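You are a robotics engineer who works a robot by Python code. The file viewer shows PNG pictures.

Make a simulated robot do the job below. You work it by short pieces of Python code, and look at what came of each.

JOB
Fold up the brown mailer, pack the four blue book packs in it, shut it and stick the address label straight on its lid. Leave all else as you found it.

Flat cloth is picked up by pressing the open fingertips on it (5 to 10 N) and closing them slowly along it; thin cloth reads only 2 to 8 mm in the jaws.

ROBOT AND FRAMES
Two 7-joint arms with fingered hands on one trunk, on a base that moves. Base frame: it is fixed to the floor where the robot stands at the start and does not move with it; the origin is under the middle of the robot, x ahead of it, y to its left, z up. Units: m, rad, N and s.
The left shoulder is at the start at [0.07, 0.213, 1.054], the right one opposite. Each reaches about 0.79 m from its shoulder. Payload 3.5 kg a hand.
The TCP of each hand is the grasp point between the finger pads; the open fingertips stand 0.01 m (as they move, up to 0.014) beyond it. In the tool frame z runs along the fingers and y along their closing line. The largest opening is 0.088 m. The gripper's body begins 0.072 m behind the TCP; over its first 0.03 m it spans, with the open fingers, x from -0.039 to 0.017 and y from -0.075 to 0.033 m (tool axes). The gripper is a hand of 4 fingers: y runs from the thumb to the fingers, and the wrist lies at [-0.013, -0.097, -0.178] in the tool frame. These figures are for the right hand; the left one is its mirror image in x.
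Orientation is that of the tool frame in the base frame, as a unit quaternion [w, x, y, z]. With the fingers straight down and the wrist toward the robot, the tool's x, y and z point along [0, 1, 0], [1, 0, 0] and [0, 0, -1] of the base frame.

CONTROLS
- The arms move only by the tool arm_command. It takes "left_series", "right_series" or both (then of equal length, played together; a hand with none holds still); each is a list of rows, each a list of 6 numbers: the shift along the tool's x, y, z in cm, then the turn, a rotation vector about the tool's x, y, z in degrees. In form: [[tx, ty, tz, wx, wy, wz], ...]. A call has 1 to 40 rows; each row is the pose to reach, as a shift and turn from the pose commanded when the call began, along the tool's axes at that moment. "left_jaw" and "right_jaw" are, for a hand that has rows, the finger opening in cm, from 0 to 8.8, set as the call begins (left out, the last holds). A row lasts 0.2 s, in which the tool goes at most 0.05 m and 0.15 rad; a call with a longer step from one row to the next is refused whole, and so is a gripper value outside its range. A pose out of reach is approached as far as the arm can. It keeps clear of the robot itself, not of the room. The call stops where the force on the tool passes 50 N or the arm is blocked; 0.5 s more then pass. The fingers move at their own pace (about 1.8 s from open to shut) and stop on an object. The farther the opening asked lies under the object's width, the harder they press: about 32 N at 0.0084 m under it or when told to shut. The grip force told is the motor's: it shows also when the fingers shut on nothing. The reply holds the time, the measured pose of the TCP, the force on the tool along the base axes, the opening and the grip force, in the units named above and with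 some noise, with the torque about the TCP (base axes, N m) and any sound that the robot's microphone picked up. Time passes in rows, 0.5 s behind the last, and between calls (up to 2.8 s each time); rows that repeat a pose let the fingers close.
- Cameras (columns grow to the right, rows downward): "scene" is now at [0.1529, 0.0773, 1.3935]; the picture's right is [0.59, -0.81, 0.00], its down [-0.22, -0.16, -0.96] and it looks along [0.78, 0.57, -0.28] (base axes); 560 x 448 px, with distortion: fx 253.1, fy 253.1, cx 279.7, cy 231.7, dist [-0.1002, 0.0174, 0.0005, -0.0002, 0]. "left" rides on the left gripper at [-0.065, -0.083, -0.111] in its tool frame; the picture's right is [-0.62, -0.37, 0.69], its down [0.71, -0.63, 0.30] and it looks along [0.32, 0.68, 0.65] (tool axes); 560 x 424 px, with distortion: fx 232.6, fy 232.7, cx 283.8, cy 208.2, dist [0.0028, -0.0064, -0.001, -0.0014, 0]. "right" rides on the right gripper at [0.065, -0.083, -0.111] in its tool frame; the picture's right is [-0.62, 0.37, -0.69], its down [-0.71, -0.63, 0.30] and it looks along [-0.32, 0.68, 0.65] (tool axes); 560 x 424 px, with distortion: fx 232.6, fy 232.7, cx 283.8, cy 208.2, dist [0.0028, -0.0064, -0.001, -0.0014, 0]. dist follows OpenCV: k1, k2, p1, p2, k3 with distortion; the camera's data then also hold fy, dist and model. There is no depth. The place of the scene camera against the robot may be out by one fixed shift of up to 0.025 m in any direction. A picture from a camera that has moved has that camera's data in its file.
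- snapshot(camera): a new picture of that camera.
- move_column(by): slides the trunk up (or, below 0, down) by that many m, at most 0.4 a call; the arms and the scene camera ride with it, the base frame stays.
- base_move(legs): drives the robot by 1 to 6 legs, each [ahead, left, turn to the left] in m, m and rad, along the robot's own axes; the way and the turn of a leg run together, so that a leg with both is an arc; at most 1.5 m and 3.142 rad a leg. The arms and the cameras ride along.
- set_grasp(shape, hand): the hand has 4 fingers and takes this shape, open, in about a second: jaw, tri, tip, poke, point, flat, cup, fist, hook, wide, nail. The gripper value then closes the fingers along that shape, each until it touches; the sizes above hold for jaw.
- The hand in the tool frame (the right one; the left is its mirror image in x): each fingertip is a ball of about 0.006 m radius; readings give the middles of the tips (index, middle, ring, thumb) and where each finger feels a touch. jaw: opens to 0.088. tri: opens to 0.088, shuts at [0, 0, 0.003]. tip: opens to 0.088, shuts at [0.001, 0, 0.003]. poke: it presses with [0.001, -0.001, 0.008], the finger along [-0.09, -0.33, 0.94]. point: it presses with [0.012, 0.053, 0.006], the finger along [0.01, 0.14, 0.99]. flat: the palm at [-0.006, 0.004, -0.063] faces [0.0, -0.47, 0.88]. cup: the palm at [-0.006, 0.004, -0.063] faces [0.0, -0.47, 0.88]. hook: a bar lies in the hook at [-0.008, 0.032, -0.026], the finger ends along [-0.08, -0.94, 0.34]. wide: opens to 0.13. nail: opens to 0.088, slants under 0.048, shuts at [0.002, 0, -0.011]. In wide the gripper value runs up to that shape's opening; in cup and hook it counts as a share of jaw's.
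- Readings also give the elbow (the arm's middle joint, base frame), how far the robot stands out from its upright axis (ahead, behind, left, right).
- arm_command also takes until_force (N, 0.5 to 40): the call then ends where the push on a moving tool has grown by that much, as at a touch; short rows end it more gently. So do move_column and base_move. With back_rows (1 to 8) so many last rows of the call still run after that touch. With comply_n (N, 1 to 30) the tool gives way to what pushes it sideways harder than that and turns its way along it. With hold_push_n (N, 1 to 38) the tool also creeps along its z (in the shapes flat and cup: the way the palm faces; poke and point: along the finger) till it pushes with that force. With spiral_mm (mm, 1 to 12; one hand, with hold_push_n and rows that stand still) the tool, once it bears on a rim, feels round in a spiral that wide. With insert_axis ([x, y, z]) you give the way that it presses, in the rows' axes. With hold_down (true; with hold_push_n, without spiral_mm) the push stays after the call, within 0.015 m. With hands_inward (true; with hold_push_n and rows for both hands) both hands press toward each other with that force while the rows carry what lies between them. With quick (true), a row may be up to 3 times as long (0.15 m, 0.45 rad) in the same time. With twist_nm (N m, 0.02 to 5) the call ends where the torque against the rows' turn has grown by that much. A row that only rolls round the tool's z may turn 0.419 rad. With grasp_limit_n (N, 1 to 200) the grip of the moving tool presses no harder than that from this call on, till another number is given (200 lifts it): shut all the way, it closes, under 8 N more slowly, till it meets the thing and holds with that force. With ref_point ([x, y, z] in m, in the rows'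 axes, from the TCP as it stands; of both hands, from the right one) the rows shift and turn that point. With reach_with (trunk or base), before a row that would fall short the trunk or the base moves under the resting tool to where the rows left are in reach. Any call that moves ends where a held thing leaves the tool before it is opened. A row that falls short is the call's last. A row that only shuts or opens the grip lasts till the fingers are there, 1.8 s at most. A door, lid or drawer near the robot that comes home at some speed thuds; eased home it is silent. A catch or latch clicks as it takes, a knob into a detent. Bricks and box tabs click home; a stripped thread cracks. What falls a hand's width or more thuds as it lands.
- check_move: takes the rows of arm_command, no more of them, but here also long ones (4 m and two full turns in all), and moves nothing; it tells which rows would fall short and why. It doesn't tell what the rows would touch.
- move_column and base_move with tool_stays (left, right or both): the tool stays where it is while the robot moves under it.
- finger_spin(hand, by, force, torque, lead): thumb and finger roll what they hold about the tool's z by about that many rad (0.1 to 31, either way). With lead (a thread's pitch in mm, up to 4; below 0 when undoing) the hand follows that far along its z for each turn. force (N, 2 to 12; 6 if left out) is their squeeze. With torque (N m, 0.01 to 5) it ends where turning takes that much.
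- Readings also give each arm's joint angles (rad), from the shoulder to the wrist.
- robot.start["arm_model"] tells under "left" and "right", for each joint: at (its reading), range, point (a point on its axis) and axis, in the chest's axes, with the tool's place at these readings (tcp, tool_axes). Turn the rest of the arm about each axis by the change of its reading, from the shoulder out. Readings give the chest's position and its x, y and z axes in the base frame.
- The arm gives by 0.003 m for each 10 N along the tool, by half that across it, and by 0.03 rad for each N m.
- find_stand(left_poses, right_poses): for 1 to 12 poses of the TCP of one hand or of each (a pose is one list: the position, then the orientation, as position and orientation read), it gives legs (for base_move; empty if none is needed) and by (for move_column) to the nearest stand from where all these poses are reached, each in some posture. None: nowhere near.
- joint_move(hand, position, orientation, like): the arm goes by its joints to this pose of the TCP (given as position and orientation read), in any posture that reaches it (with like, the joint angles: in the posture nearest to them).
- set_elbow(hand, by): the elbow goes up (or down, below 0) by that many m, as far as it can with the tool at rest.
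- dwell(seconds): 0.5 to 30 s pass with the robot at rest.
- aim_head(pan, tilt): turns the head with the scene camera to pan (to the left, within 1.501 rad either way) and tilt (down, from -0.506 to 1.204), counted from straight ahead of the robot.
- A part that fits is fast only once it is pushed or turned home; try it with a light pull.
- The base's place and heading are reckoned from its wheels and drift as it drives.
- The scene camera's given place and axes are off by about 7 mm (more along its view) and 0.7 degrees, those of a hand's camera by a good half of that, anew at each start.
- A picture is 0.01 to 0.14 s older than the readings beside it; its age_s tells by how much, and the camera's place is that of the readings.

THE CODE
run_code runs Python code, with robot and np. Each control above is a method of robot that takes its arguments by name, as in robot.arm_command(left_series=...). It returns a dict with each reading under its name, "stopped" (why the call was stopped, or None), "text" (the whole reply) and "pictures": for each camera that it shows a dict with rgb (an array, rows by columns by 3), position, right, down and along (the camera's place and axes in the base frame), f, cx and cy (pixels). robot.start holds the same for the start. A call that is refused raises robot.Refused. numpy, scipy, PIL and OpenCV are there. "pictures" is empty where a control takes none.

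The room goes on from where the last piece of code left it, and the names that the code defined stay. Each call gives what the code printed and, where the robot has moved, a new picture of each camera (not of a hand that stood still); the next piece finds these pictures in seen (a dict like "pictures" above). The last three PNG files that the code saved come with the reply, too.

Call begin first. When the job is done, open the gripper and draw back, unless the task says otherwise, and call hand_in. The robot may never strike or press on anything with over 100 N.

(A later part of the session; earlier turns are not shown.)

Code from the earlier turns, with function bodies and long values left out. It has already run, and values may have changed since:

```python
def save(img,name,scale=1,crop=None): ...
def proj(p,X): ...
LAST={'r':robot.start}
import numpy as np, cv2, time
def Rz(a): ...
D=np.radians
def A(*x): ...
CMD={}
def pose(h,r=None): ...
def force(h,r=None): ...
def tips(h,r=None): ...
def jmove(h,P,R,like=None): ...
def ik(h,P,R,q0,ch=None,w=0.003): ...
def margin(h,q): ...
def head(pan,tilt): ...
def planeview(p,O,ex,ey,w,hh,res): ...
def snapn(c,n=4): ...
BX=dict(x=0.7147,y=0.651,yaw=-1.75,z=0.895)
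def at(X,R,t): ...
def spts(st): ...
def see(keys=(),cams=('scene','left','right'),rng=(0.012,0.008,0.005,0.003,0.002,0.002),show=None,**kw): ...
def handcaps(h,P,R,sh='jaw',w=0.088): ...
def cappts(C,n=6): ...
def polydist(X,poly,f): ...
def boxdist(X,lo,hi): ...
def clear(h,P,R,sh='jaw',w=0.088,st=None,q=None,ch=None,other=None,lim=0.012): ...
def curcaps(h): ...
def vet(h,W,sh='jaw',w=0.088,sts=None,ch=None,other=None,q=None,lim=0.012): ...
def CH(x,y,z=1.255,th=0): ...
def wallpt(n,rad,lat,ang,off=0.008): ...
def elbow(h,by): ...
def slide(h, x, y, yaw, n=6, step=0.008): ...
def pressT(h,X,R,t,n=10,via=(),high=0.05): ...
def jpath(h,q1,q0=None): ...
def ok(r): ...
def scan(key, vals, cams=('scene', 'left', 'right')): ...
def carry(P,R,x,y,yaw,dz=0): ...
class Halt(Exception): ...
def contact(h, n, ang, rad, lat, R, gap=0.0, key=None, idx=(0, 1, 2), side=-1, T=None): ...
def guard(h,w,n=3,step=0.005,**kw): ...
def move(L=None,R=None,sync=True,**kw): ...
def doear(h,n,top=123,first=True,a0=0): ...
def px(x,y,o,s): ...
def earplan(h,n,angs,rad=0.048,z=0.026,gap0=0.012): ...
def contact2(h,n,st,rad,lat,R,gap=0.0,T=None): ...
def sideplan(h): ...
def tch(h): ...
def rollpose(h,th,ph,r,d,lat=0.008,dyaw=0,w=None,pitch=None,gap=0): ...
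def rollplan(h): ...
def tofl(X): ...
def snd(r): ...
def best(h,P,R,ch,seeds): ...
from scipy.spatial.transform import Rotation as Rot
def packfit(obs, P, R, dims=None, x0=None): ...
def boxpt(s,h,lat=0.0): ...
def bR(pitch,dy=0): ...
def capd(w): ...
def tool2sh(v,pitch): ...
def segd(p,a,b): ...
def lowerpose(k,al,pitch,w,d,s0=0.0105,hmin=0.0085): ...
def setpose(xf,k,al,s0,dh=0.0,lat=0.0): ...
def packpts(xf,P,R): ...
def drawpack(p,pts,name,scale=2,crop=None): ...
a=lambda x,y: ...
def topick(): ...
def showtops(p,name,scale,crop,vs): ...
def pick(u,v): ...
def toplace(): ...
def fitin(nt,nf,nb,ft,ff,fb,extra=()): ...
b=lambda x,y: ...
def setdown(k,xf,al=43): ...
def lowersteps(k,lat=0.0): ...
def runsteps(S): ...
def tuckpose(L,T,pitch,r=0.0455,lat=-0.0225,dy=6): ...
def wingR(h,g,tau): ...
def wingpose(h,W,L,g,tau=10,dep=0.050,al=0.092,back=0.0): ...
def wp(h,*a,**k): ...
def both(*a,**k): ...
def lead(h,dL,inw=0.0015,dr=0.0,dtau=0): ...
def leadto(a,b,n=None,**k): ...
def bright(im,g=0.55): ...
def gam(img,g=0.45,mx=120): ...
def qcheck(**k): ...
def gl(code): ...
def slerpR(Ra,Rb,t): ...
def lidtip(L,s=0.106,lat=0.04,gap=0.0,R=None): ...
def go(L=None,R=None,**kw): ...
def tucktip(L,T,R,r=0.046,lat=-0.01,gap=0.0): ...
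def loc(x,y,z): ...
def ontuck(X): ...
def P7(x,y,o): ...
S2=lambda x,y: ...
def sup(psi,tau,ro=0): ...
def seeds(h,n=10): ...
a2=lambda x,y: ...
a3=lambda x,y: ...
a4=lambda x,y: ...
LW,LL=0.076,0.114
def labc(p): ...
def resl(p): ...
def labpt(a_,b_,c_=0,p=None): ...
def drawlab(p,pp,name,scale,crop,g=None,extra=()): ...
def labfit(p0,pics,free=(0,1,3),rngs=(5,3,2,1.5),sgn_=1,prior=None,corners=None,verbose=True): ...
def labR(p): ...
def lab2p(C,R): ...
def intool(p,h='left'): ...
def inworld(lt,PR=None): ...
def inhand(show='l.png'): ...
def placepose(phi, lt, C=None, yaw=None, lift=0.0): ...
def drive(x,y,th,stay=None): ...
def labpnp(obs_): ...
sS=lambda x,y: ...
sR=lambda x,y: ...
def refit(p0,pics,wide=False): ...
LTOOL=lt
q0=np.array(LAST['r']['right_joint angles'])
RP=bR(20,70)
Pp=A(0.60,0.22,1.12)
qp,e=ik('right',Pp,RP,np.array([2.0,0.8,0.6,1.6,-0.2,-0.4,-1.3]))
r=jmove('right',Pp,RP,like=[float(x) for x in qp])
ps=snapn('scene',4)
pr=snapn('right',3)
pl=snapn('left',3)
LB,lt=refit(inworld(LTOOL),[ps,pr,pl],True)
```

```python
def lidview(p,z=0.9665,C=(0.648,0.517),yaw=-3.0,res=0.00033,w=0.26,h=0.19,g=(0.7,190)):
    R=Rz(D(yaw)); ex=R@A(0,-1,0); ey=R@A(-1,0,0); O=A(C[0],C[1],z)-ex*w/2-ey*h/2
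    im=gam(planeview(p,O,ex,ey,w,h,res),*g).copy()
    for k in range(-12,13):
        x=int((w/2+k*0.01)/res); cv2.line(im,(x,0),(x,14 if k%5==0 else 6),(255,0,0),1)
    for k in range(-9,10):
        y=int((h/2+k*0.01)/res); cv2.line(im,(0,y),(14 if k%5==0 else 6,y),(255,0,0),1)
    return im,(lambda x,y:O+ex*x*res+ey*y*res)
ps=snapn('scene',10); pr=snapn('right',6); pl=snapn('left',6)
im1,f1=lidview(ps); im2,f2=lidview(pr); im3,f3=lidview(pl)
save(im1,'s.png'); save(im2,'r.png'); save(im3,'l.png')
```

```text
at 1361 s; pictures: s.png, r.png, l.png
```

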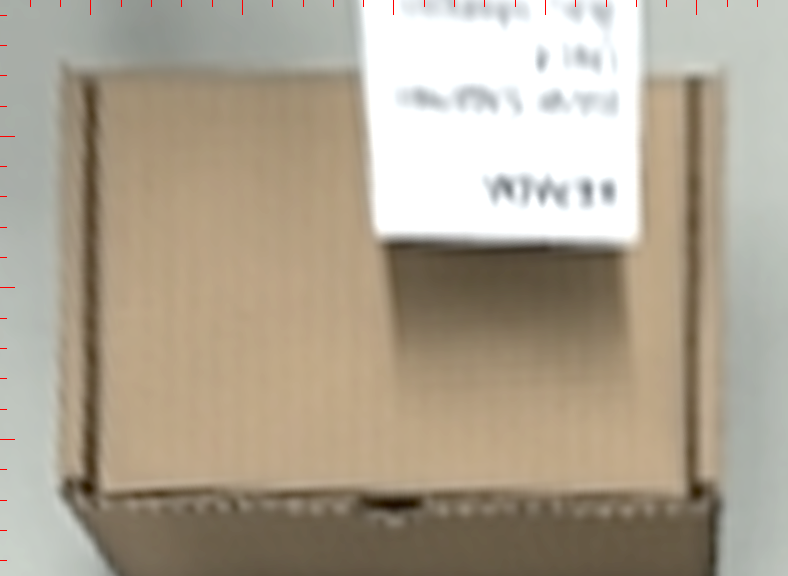

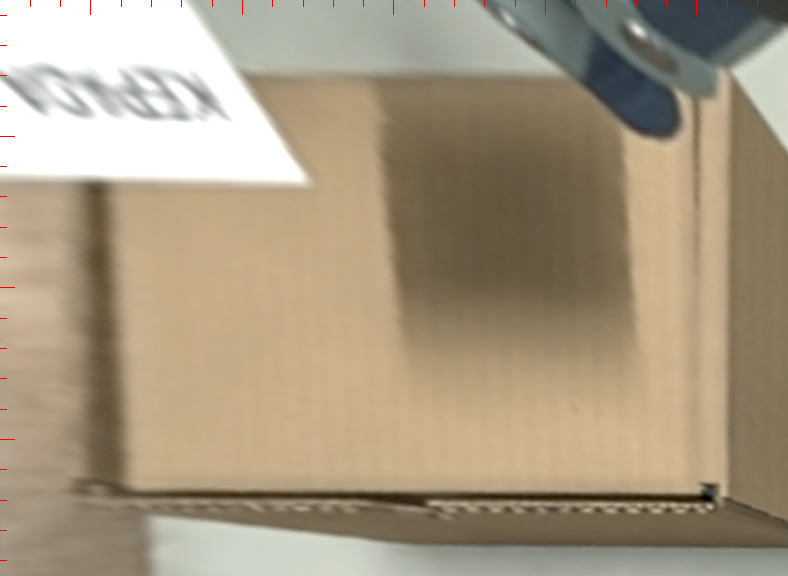

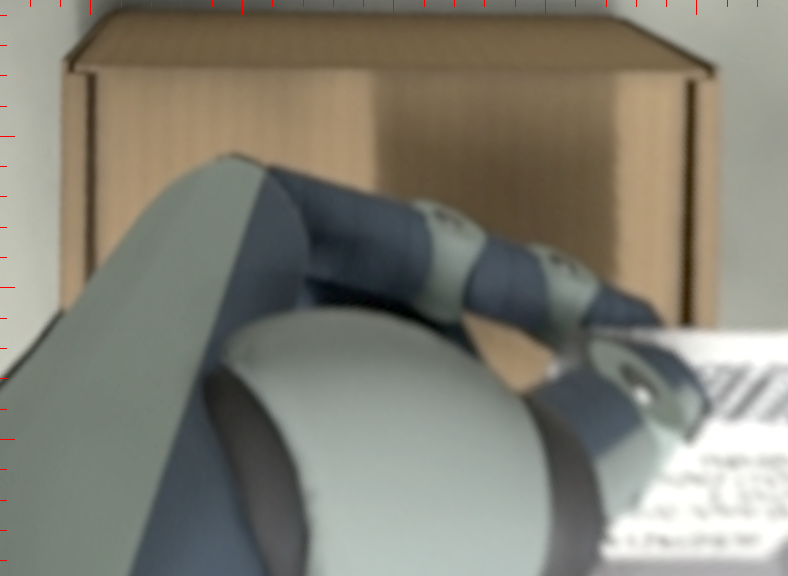

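```python
LTOOL=lt
LYAW=-3.45; LCEN=A(0.6496,0.5175,0.965); RF=Rz(D(LYAW))
LTGT=LCEN+RF@A(0,-0.020,0)
EF=LTGT+RF@A(-LL/2,0,0); EF[2]=0.9625
BX['x'],BX['y'],BX['yaw'],BX['B'],BX['L']=0.6485,0.5175,176.55,88,93.5
def placepose2(phi,lt,lift=0.0,d=(0,0),dyaw=0,rx=0):
    Rl=Rz(D(LYAW+dyaw))@Rot.from_rotvec(A(0,-D(phi),0)).as_matrix()@Rot.from_rotvec(A(D(rx),0,0)).as_matrix()
    Cc=EF+RF@A(d[0],d[1],0)+A(0,0,lift)+Rl@A(LL/2,0,0); R=Rl@lt[1].T; return (Cc-R@lt[0],R)
def handlow(PR):
    P,R=PR; pts=[((0,0.0045,0.003),0.006),((0,0.014,-0.011),0.007),((-0.002,0.027,-0.030),0.008),((0.008,0.025,-0.03),0.008),((0.022,0.024,-0.03),0.008),((-0.008,0.026,-0.063),0.011),((0.028,0.026,-0.063),0.011)]
    return np.round([((P+R@A(*p))[2]-r_-0.9665)*1000 for p,r_ in pts],1)
for phi in (13,15,17,20): 
    pp=placepose2(phi,LTOOL); print(phi,pp[0],handlow(pp))
w=[placepose2(17,LTOOL,0.05),placepose2(17,LTOOL,0.012)]
r=go(L=w,step=0.012,astep=0.04,hold=4)
def report(lb):
    C=labc(lb); E=(C[2]+C[3])/2; d=RF.T@(E-EF); e=C[3]-C[2]
    print('   front edge offset mm (back,left,up)',np.round(d*1000,1),'yaw err',round(float(np.degrees(np.arctan2(-e[0],e[1]))-LYAW),2),'corner z',np.round((C[:,2]-0.9625)*1000,1))
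def lookl(p0=None,wide=False):
    global ps,pr,pl
    ps=snapn('scene',5); pr=snapn('right',3); pl=snapn('left',3)
    lb,lt=refit(p0 or inworld(LTOOL),[ps,pr,pl],wide); report(lb); return lb,lt
LB,lt=lookl(wide=True)
im1,f1=lidview(ps); save(im1,'s.png'); drawlab(pr,LB,'r.png',4,(140,90,380,310))
```

```text
13 [0.6971 0.5197 0.9869] [ 9.6  2.9 -6.4 -1.5  3.8 -2.9  8.2]
15 [0.6962 0.5198 0.9905] [13.1  6.6 -2.6  2.   6.8  1.4 11.4]
17 [0.6951 0.5198 0.9941] [16.7 10.2  1.2  5.5  9.9  5.8 14.6]
20 [0.6933 0.52   0.9994] [21.9 15.6  6.9 10.7 14.4 12.3 19.3]
L [0.6955 0.5208 1.0057] F [ 0.2  0.6 -0.6] w 0.0 gf 4.4 err [ 0.4  1.  -0.4] 0.3deg q [ 1.83  0.4   0.16  0.94 -0.89 -1.24  2.06]
   {'left_touch': [[0.0001, 0.0011, 0.0033], None, None, [-0.0004, 0.0002, 0.003]], 'stops so far': 1}
labfit [  0.6455   0.4976   0.9907  -3.1361   0.6316 -16.7453] n 207 med 0.14
   pinch from end/edge [ 7.7 14.1  1. ] normal in tool [ 0.5  -0.85 -0.14]
   front edge offset mm (back,left,up) [-0.5 -0.3 11.8] yaw err 0.41 corner z [45.1 44.3 11.4 12.2]
at 1365 s; pictures: scene, left, s.png, r.png
```

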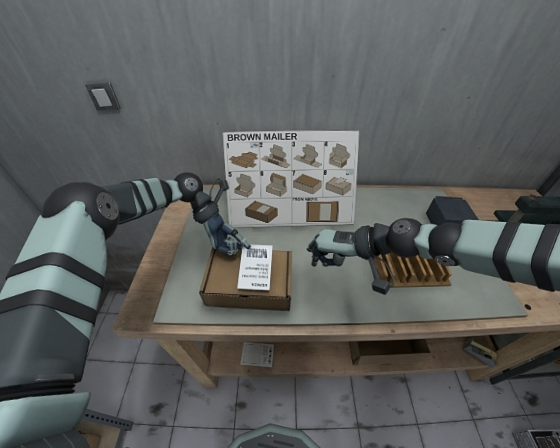

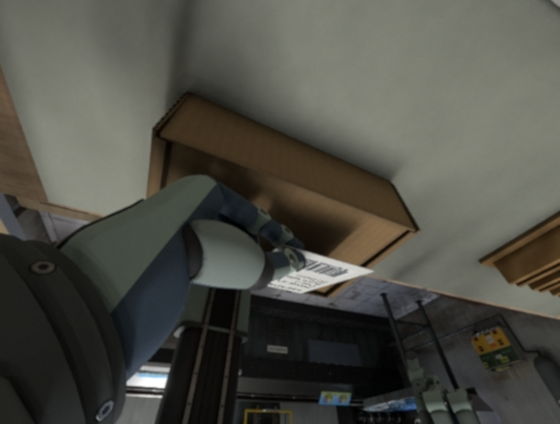

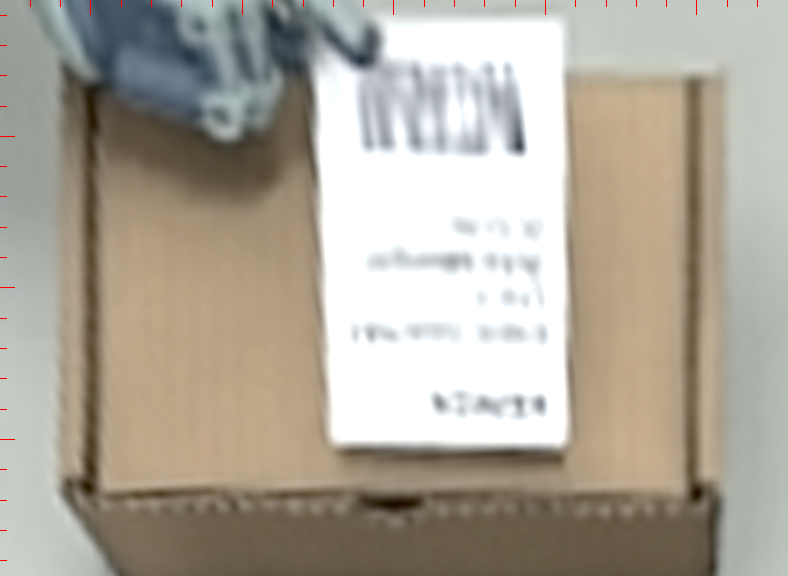

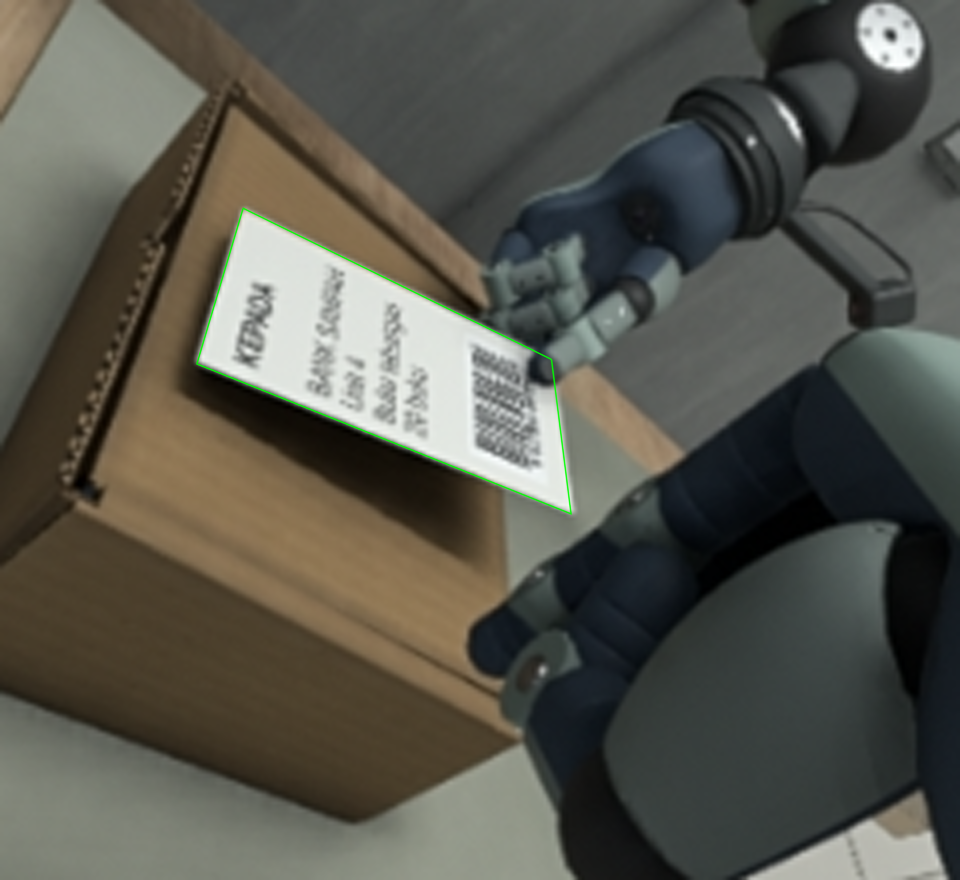

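```python
LTOOL=lt
r=go(L=[placepose2(18.5,LTOOL,0.003)],step=0.002,astep=0.02,hold=4,sync=False)
LB,lt=lookl()
im1,f1=lidview(ps); save(im1,'s.png'); im2,f2=lidview(pr,z=0.963); save(im2,'r2.png'); drawlab(pr,None,'r.png',6,(150,100,310,240))
```

```text
L [0.6951 0.5219 1.0005] F [-0.5  0.3 -0.7] w 0.0 gf 4.0 err [-0.   1.1  0.8] 0.4deg q [ 1.84  0.39  0.12  0.96 -0.91 -1.18  2.03]
   {'left_touch': [[-0.0004, 0.0006, 0.0037], None, None, [-0.0012, 0.0003, 0.0038]], 'stops so far': 1}
labfit [  0.6456   0.4984   0.9836  -3.2637   0.5967 -18.4431] n 199 med 0.15
   pinch from end/edge [ 7.6 13.8  0.4] normal in tool [ 0.5  -0.85 -0.13]
   front edge offset mm (back,left,up) [0.1 0.6 3. ] yaw err 0.28 corner z [39.5 38.7  2.6  3.4]
at 1367 s; pictures: scene, left, s.png, r2.png, r.png
```

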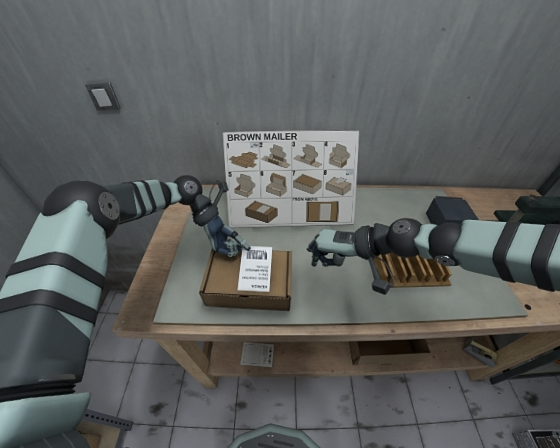

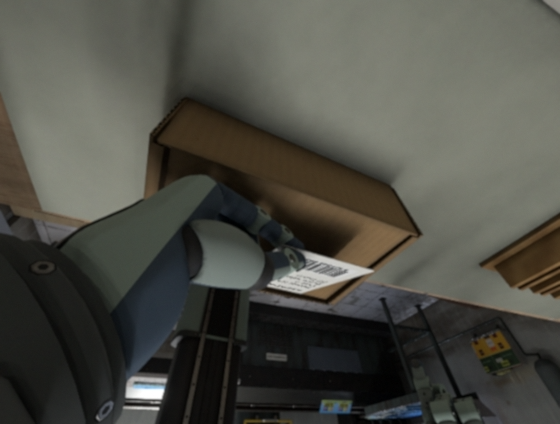

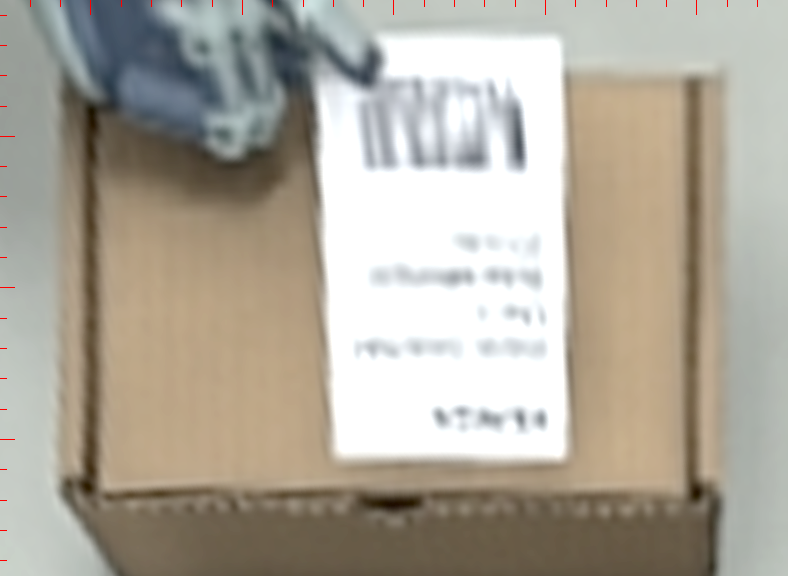

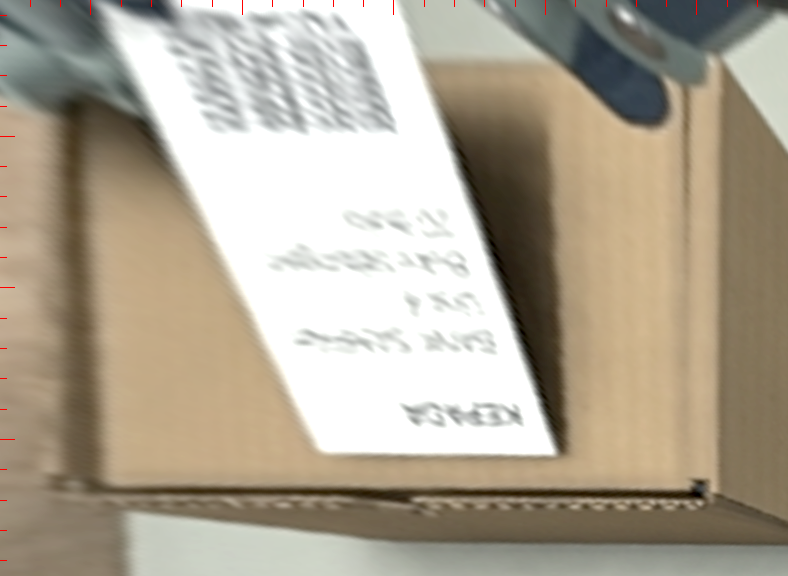

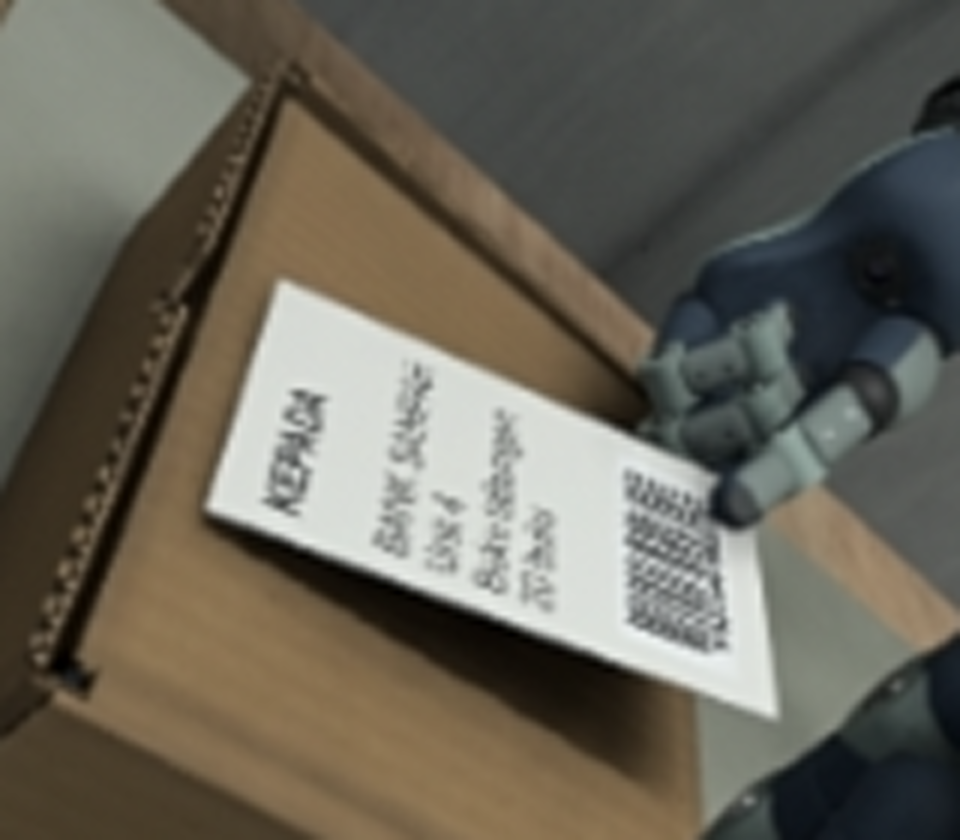

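```python
P_,R_=CMD['left']
r=go(L=[(P_+A(0,-0.0005,-0.0025),R_)],step=0.001,hold=3,sync=False)
LB,lt=lookl()
C_=labc(LB); E_=(C_[2]+C_[3])/2
TIPR=np.array(LAST['r']['right_fingertips'][0])
pin=E_+labR(LB)@A(0.006,0,0.0062); print(pin)
RP2=bR(18,72)
w=[at(pin+A(0,-0.03,0.05),RP2,TIPR),at(pin+A(0,0,0.02),RP2,TIPR),at(pin+A(0,0,0.005),RP2,TIPR)]
r=go(R=w,step=0.015,hold=4)
print(tips('right')[0]-pin, r.get('right_touch'))
LB,lt=lookl(LB)
uv=proj(ps,pin)[0]; x0,y0=int(uv[0])-45,int(uv[1])-55
drawlab(ps,LB,'s.png',9,(x0,y0,x0+100,y0+85),extra=[tips('right')[0]]); drawlab(pr,LB,'r.png',5,(170,150,370,320),extra=[tips('right')[0]])
```

```text
L [0.6956 0.5219 0.9984] F [-0.5 -0.3 -0.2] w 0.0 gf 4.0 err [0.4 1.6 1.2] 0.6deg q [ 1.83  0.39  0.12  0.96 -0.91 -1.18  2.03]
   {'left_touch': [[-0.0004, 0.0014, 0.0025], None, None, [-0.0011, -0.0002, 0.0028]], 'stops so far': 1}
labfit [  0.6459   0.4976   0.9818  -3.1718   0.275  -18.0481] n 210 med 0.14
   pinch from end/edge [ 7.5 13.1  0.3] normal in tool [ 0.5  -0.86 -0.14]
   front edge offset mm (back,left,up) [ 0.3 -0.3  1.6] yaw err 0.32 corner z [37.1 36.8  1.5  1.8]
[0.5956 0.5004 0.9719]
R [0.5992 0.5028 0.9803] F [-0.2  1.1  0. ] w 0.0001 gf 0.0 err [1.8 2.7 0.4] 0.5deg q [ 1.9   0.1   0.76  1.68 -0.17 -0.03 -1.29]
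   {'left_touch': [[0.0006, 0.0008, 0.0032], None, None, [-0.0014, 0.0003, 0.0019]], 'stops so far': 1}
[0.0019 0.0027 0.0054] None
labfit [  0.6469   0.4981   0.9821  -3.9573   0.0212 -18.2651] n 107 med 0.17
   pinch from end/edge [ 8.9 12.5  0.4] normal in tool [ 0.5  -0.85 -0.15]
   front edge offset mm (back,left,up) [1.4 1.  1.7] yaw err -0.5 corner z [37.5 37.4  1.7  1.7]
at 1372 s; pictures: scene, right, s.png, r.png
```

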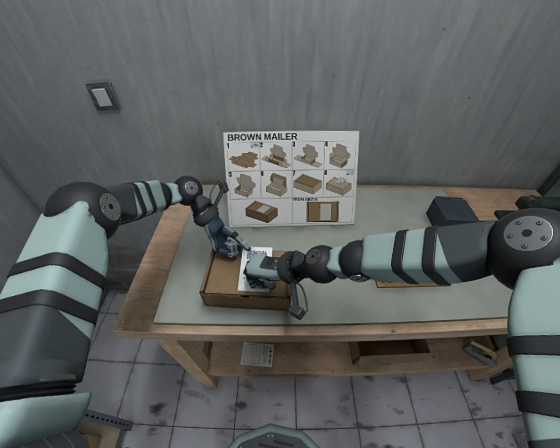

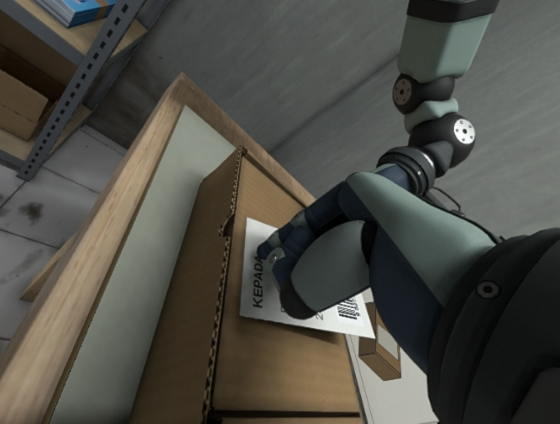

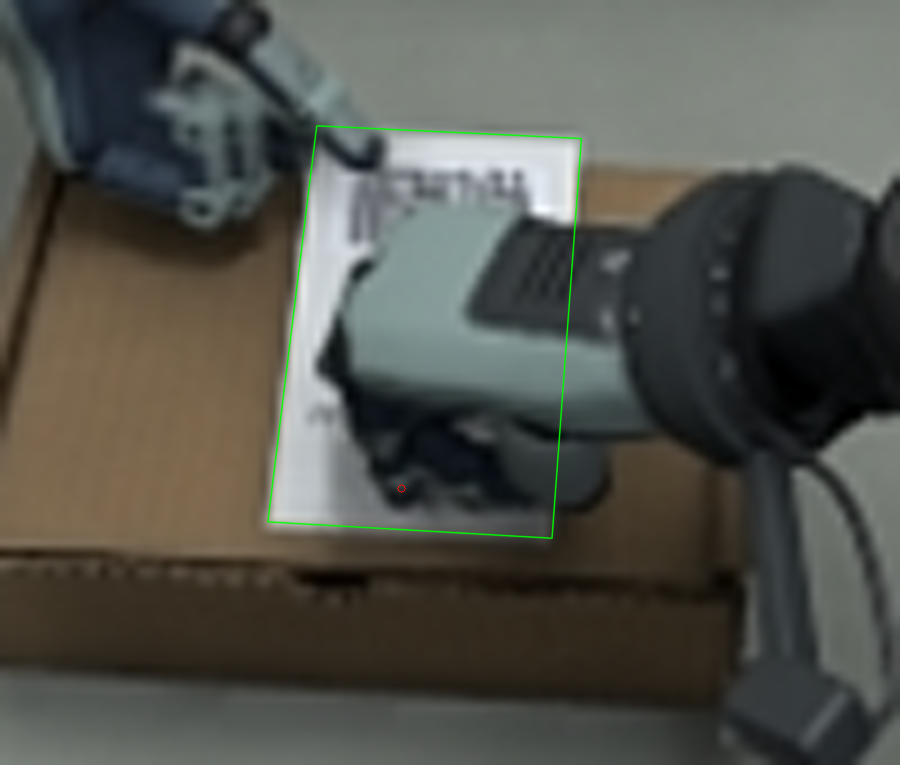

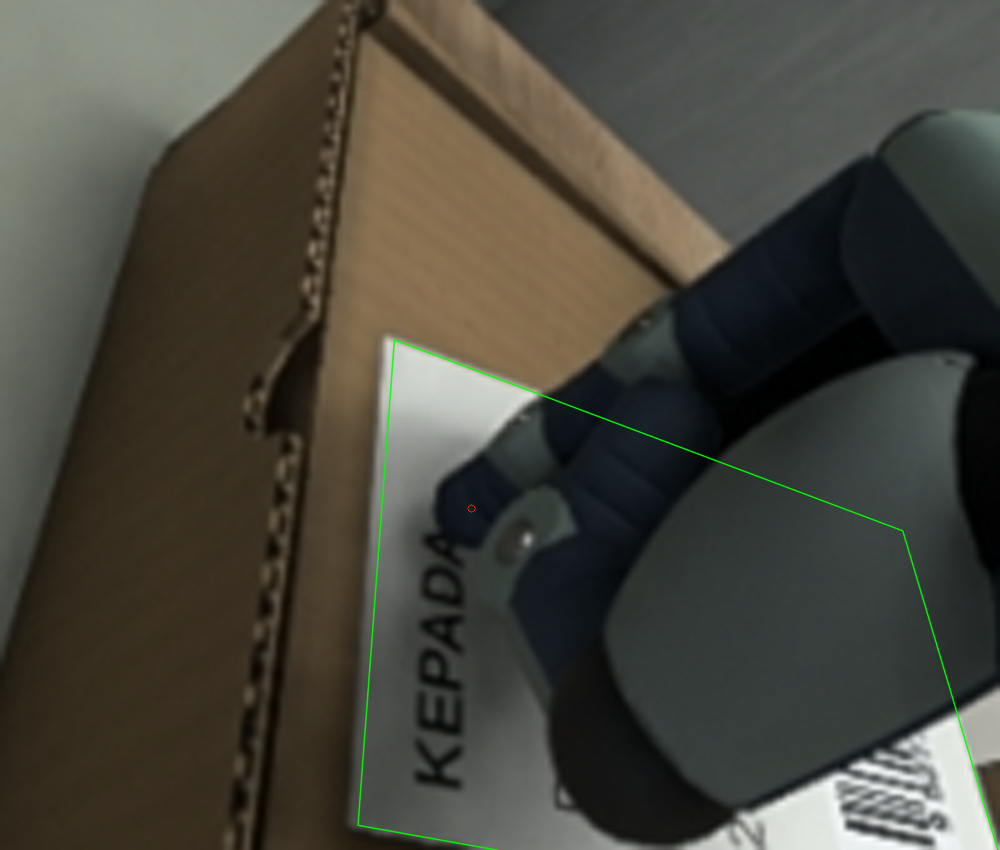

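```python
P_,R_=pose('right'); CMD['right']=(P_,R_)
err=tips('right')[0]-pin
base_=P_-A(err[0],err[1]*0.5,0)
for k,dz in enumerate((0.002,0.0035,0.0045,0.0055,0.0065,0.0075)):
    r=move(R=[(base_-A(0,0,dz),R_)],step=0.002,hold=3,sync=False,quiet=True)
    print(dz,np.round((tips('right')[0]-pin)*1000,1),r.get('right_mean force'),r.get('right_touch'),snd(r))
    if r.get('right_touch') and r['right_mean force'][2]>0.7: break
print(r['left_fingertips'],r.get('left_touch'))
LB,lt=lookl(LB)
drawlab(ps,LB,'s.png',9,(x0,y0,x0+100,y0+85),extra=[tips('right')[0]]); drawlab(pr,LB,'r.png',5,(170,150,390,350),extra=[tips('right')[0]])
```

```text
0.002 [ 0.1 -0.3  4.1] [0.08, -0.42, 0.04] None []
0.0035 [ 0.4 -1.   1.4] [-0.04, -0.21, 0.3] None []
0.0045 [-0.5  0.7  1.2] [-0.16, 0.11, 0.02] None []
0.0055 [-0.9 -1.1  0.4] [-0.24, -0.17, 0.46] None []
0.0065 [-0.6  0.8 -1.2] [0.45, -0.17, -0.09] None []
0.0075 [-0.3  0.7 -2.4] [-0.16, -0.11, -0.03] None []
[[-0.0023, 0.0043, 0.0032], [0.0078, -0.0025, -0.0469], [0.0213, -0.0038, -0.0528], [0.0027, -0.0025, 0.0022]] [[0.001, 0.0008, 0.0029], None, None, [-0.0008, 0.0002, 0.0031]]
labfit [  0.6463   0.4975   0.9813  -4.2042  -0.1867 -18.4144] n 109 med 0.21
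   pinch from end/edge [ 8.3 11.6 -0.3] normal in tool [ 0.5  -0.85 -0.15]
   front edge offset mm (back,left,up) [0.9 0.5 0.8] yaw err -0.78 corner z [36.6 36.9  0.9  0.6]
at 1378 s; pictures: scene, right, s.png, r.png
```

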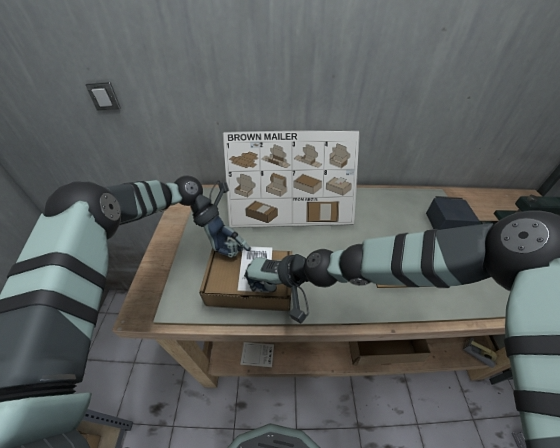

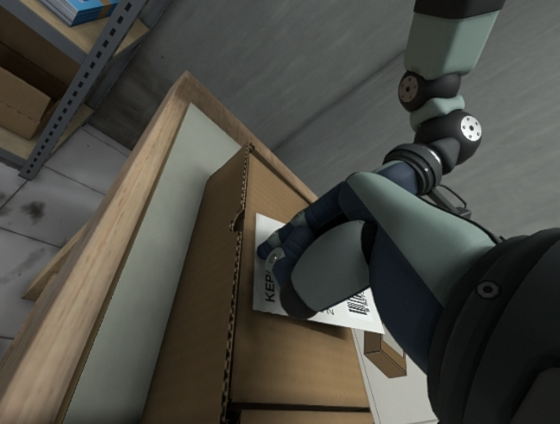

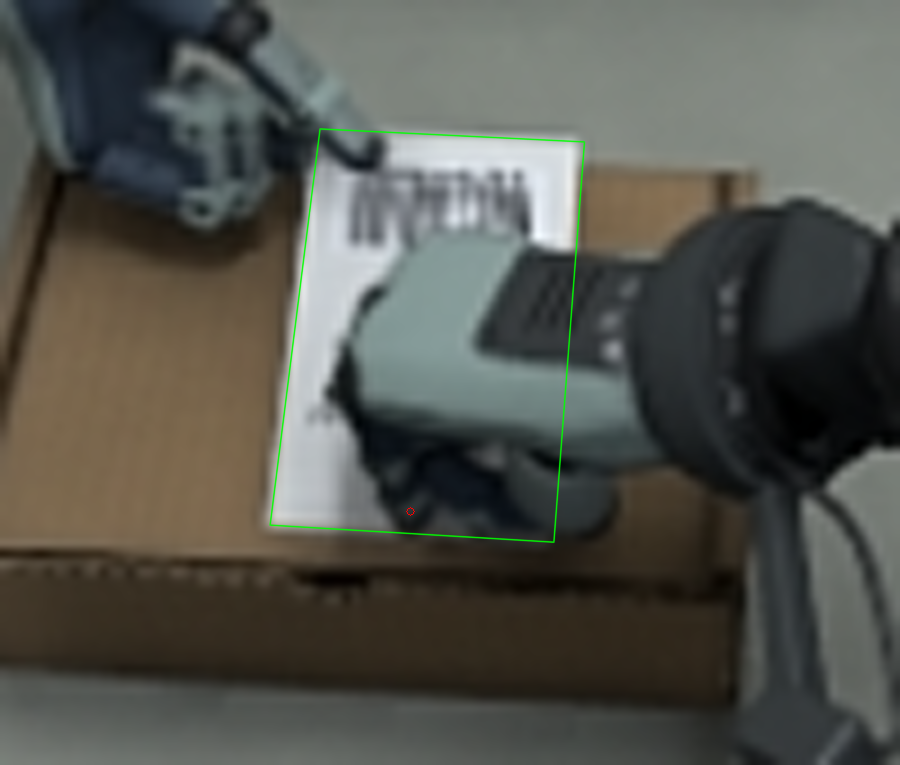

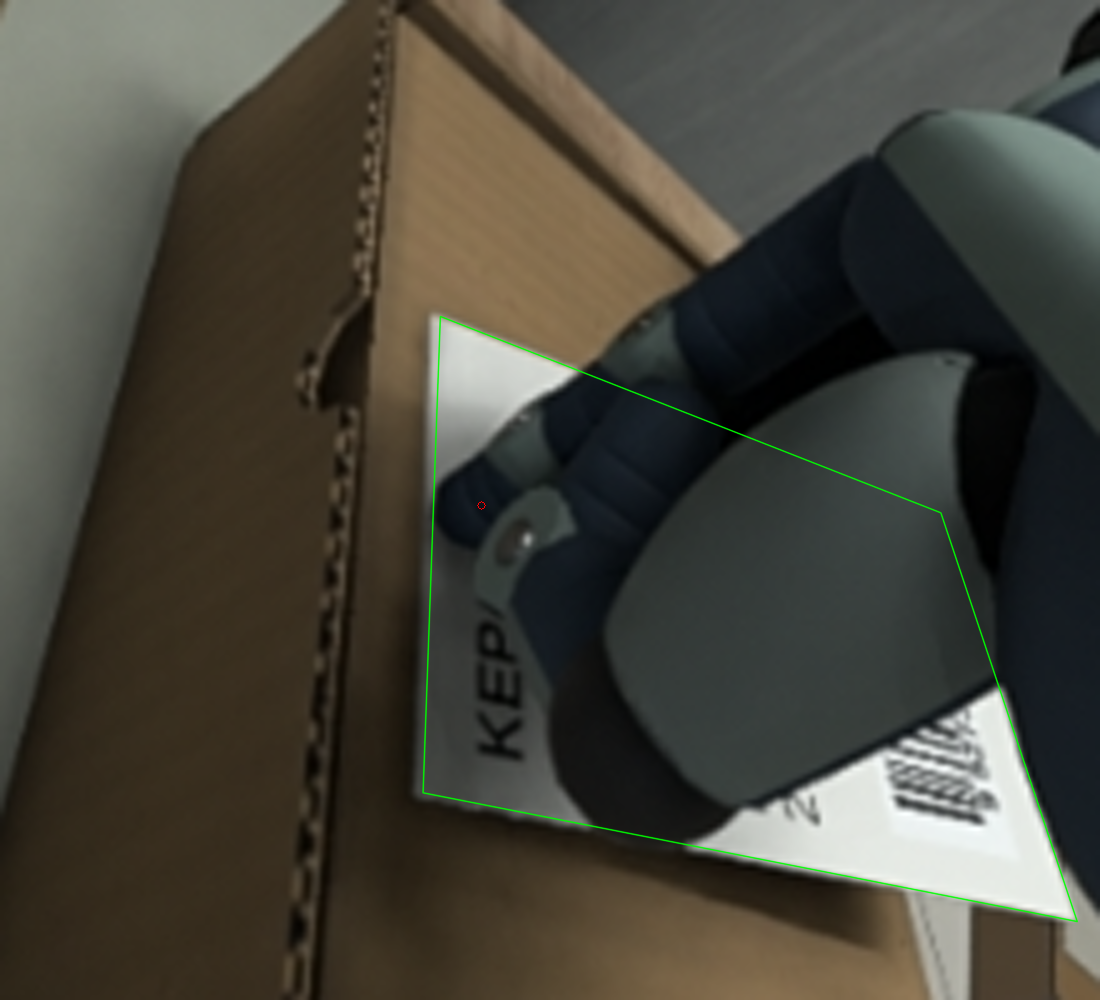

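```python
for k,dz in enumerate((0.0083,0.009,0.0097,0.0104,0.0111,0.0118)):
    r=move(R=[(base_-A(-0.0005,0,dz),R_)],step=0.002,hold=4,sync=False,quiet=True)
    print(dz,np.round((tips('right')[0]-pin)*1000,1),r.get('right_mean force'),r.get('right_touch'),snd(r))
    if r.get('right_touch') and r['right_mean force'][2]>1.1: break
print(r['left_fingertips'],r.get('left_touch'))
LB,lt=lookl(LB)
drawlab(pr,LB,'r.png',5,(170,150,390,350),extra=[tips('right')[0]])
```

```text
0.0083 [-0.9 -0.  -2.8] [-0.47, 0.19, -0.03] None []
0.009 [-0.5  2.2 -2.7] [-0.59, -0.49, 1.8] [[-0.0029, 0.0031, 0.0081], None, None, None] []
[[-0.0023, 0.0043, 0.0032], [0.0078, -0.0025, -0.0469], [0.0213, -0.0038, -0.0528], [0.0027, -0.0025, 0.0022]] [[-0.0006, 0.0006, 0.0033], None, None, [-0.001, 0.0, 0.0023]]
labfit [  0.6468   0.4981   0.9812  -3.9757   0.0806 -18.9207] n 113 med 0.18
   pinch from end/edge [ 8.5 12.4  0. ] normal in tool [ 0.51 -0.85 -0.14]
   front edge offset mm (back,left,up) [1.4 1.  0.2] yaw err -0.51 corner z [37.2 37.1  0.1  0.3]
at 1380 s; pictures: scene, r.png
```

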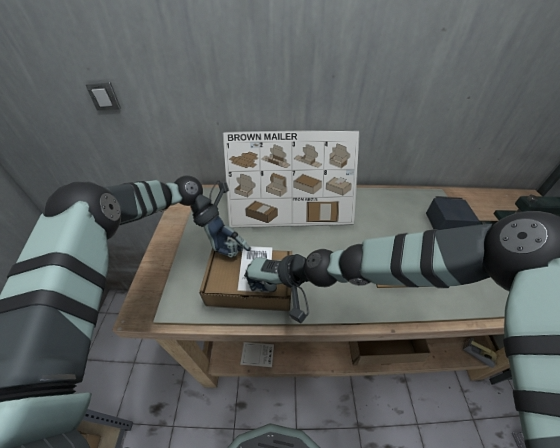

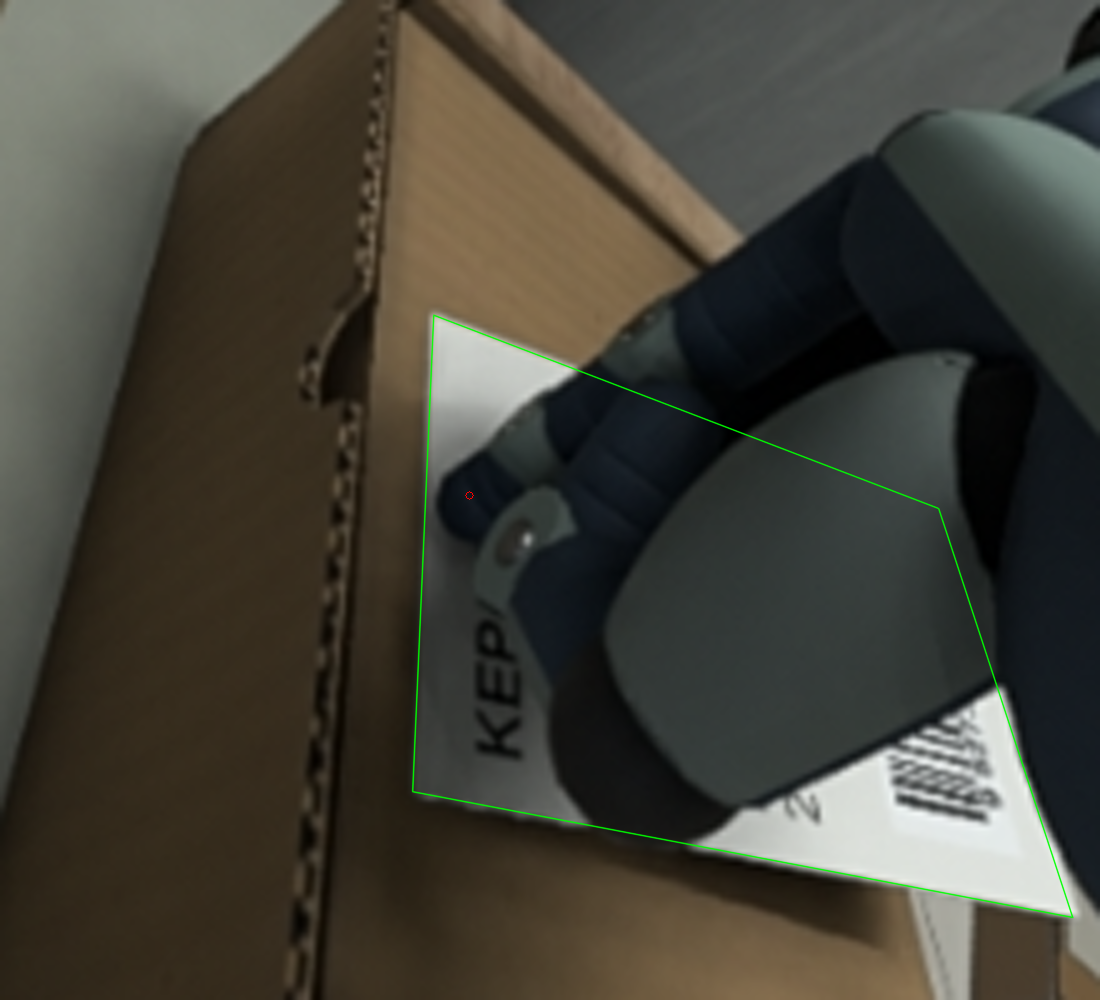

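```python
r=move(R=[CMD['right']],hold=4,hold_push_n=2.0,hold_down=True,sync=False); print(r.get('right_mean force'))
P_,R_=pose('left'); CMD['left']=(P_,R_); print('tool y',R_[:,1])
r=move(L=[(P_+A(0,0,0.002),R_)],lj=1.2,hold=5,sync=False); print(r['left_fingertips'],r.get('left_touch'),force('left'),force('right'),snd(r))
p0=list(LB); p0[5]=-15.5; p0[2]-=0.003
LB,lt=lookl(p0,wide=True)
drawlab(pr,LB,'r.png',5,(170,150,400,350)); drawlab(ps,LB,'s.png',9,(x0,y0,x0+100,y0+85))
```

```text
R [0.5967 0.5001 0.9723] F [-1.9 -0.5  2.2] w 0.0001 gf 0.1 err [0. 0. 0.] 0.0deg q [ 1.88  0.1   0.75  1.68 -0.18 -0.02 -1.3 ]
   {'left_touch': [[0.0004, 0.0015, 0.0032], None, None, [-0.0013, -0.0003, 0.0029]], 'right_still pressing with': 2, 'right_touch': [[-0.0028, 0.0034, 0.0078], None, None, None], 'stops so far': 1}
[-0.85, -1.22, 2.25]
tool y [-0.1139  0.3112 -0.9435]
L [0.6954 0.5201 0.9984] F [-0.1  0.4 -0.4] w 0.0144 gf 0.1 err [-0.1 -2.3 -2. ] 0.1deg q [ 1.84  0.39  0.12  0.96 -0.91 -1.18  2.03]
   {'right_still pressing with': 2, 'right_touch': [[-0.0031, 0.0015, 0.0068], None, None, None], 'stops so far': 1}
[[-0.0006, 0.0127, 0.0033], [0.0067, -0.0036, -0.0412], [0.0206, -0.0063, -0.0475], [-0.0004, -0.012, 0.0024]] None [-0.1444  0.3989 -0.4   ] [0.3027 0.4104 0.3   ] []
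labfit [  0.6499   0.5003   0.9784  -3.2106   0.8024 -17.4302] n 105 med 0.14
   pinch from end/edge [ 9.5 18.1 -4.6] normal in tool [ 0.48 -0.86 -0.14]
   front edge offset mm (back,left,up) [ 3.9  2.7 -1.2] yaw err 0.36 corner z [33.5 32.4 -1.7 -0.7]
at 1383 s; pictures: scene, left, r.png, s.png
```

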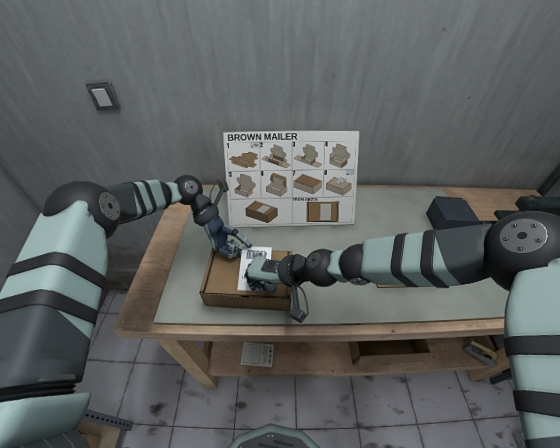

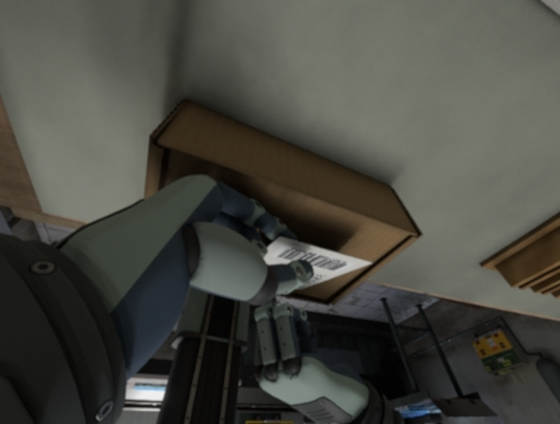

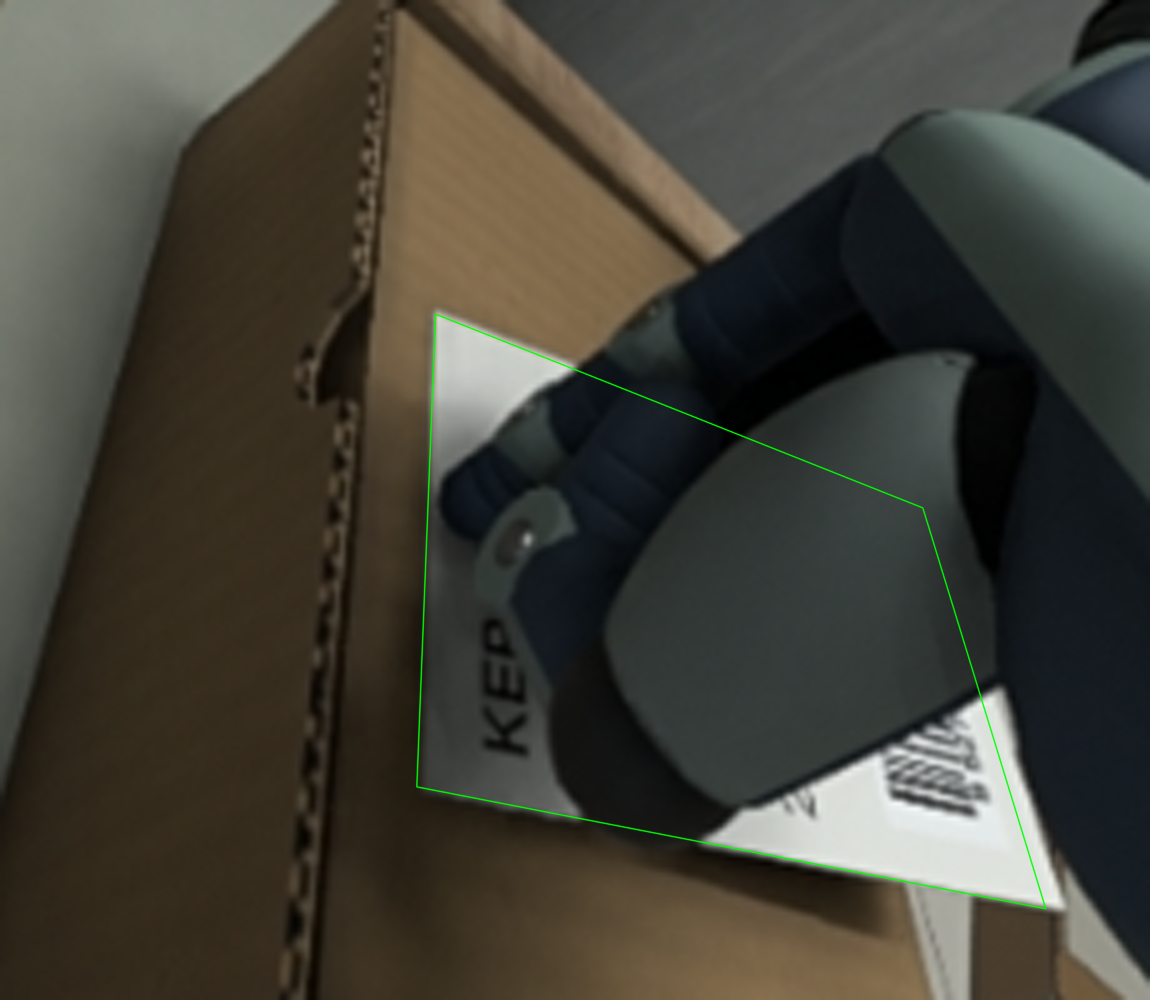

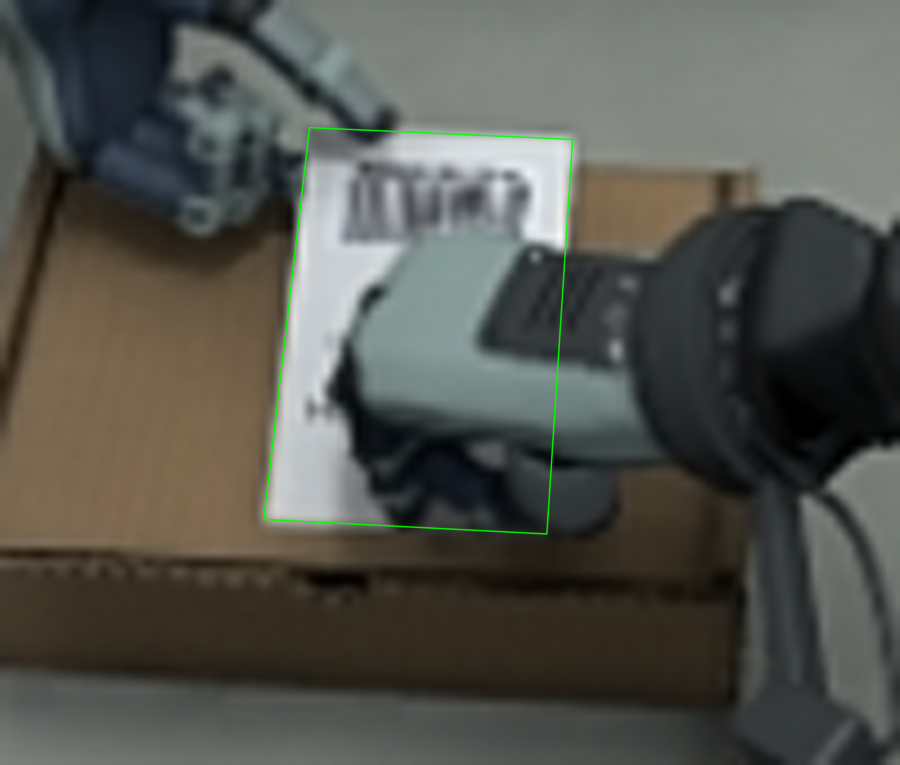

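```python
P_,R_=CMD['left']
back=RF@A(1,0.25,0); back/=np.linalg.norm(back)
r=move(L=[(P_+back*0.012+A(0,0,0.0),R_),(P_+back*0.028+A(0,0,0.001),R_)],step=0.003,hold=3,sync=False); print(r.get('left_touch'),force('left'),force('right'),snd(r))
ps=snapn('scene',5); pr=snapn('right',3); pl=snapn('left',3)
drawlab(pr,LB,'r.png',5,(170,150,400,350)); drawlab(ps,LB,'s.png',9,(x0,y0,x0+100,y0+85)); drawlab(pl,LB,'l.png',4,(200,170,420,340))
```

```text
L [0.7244 0.5251 0.9996] F [ 0.   0.  -0.1] w 0.0135 gf 0.1 err [ 1.4 -2.4 -1.8] 0.1deg q [ 1.69  0.42  0.36  0.69 -0.81 -1.4   2.02]
   {'right_still pressing with': 2, 'right_touch': [[0.0035, 0.0023, 0.0083], None, None, None], 'stops so far': 1}
None [ 0.   0.  -0.1] [0.6167 0.3737 1.9   ] []
at 1386 s; pictures: scene, left, r.png, s.png, l.png
```

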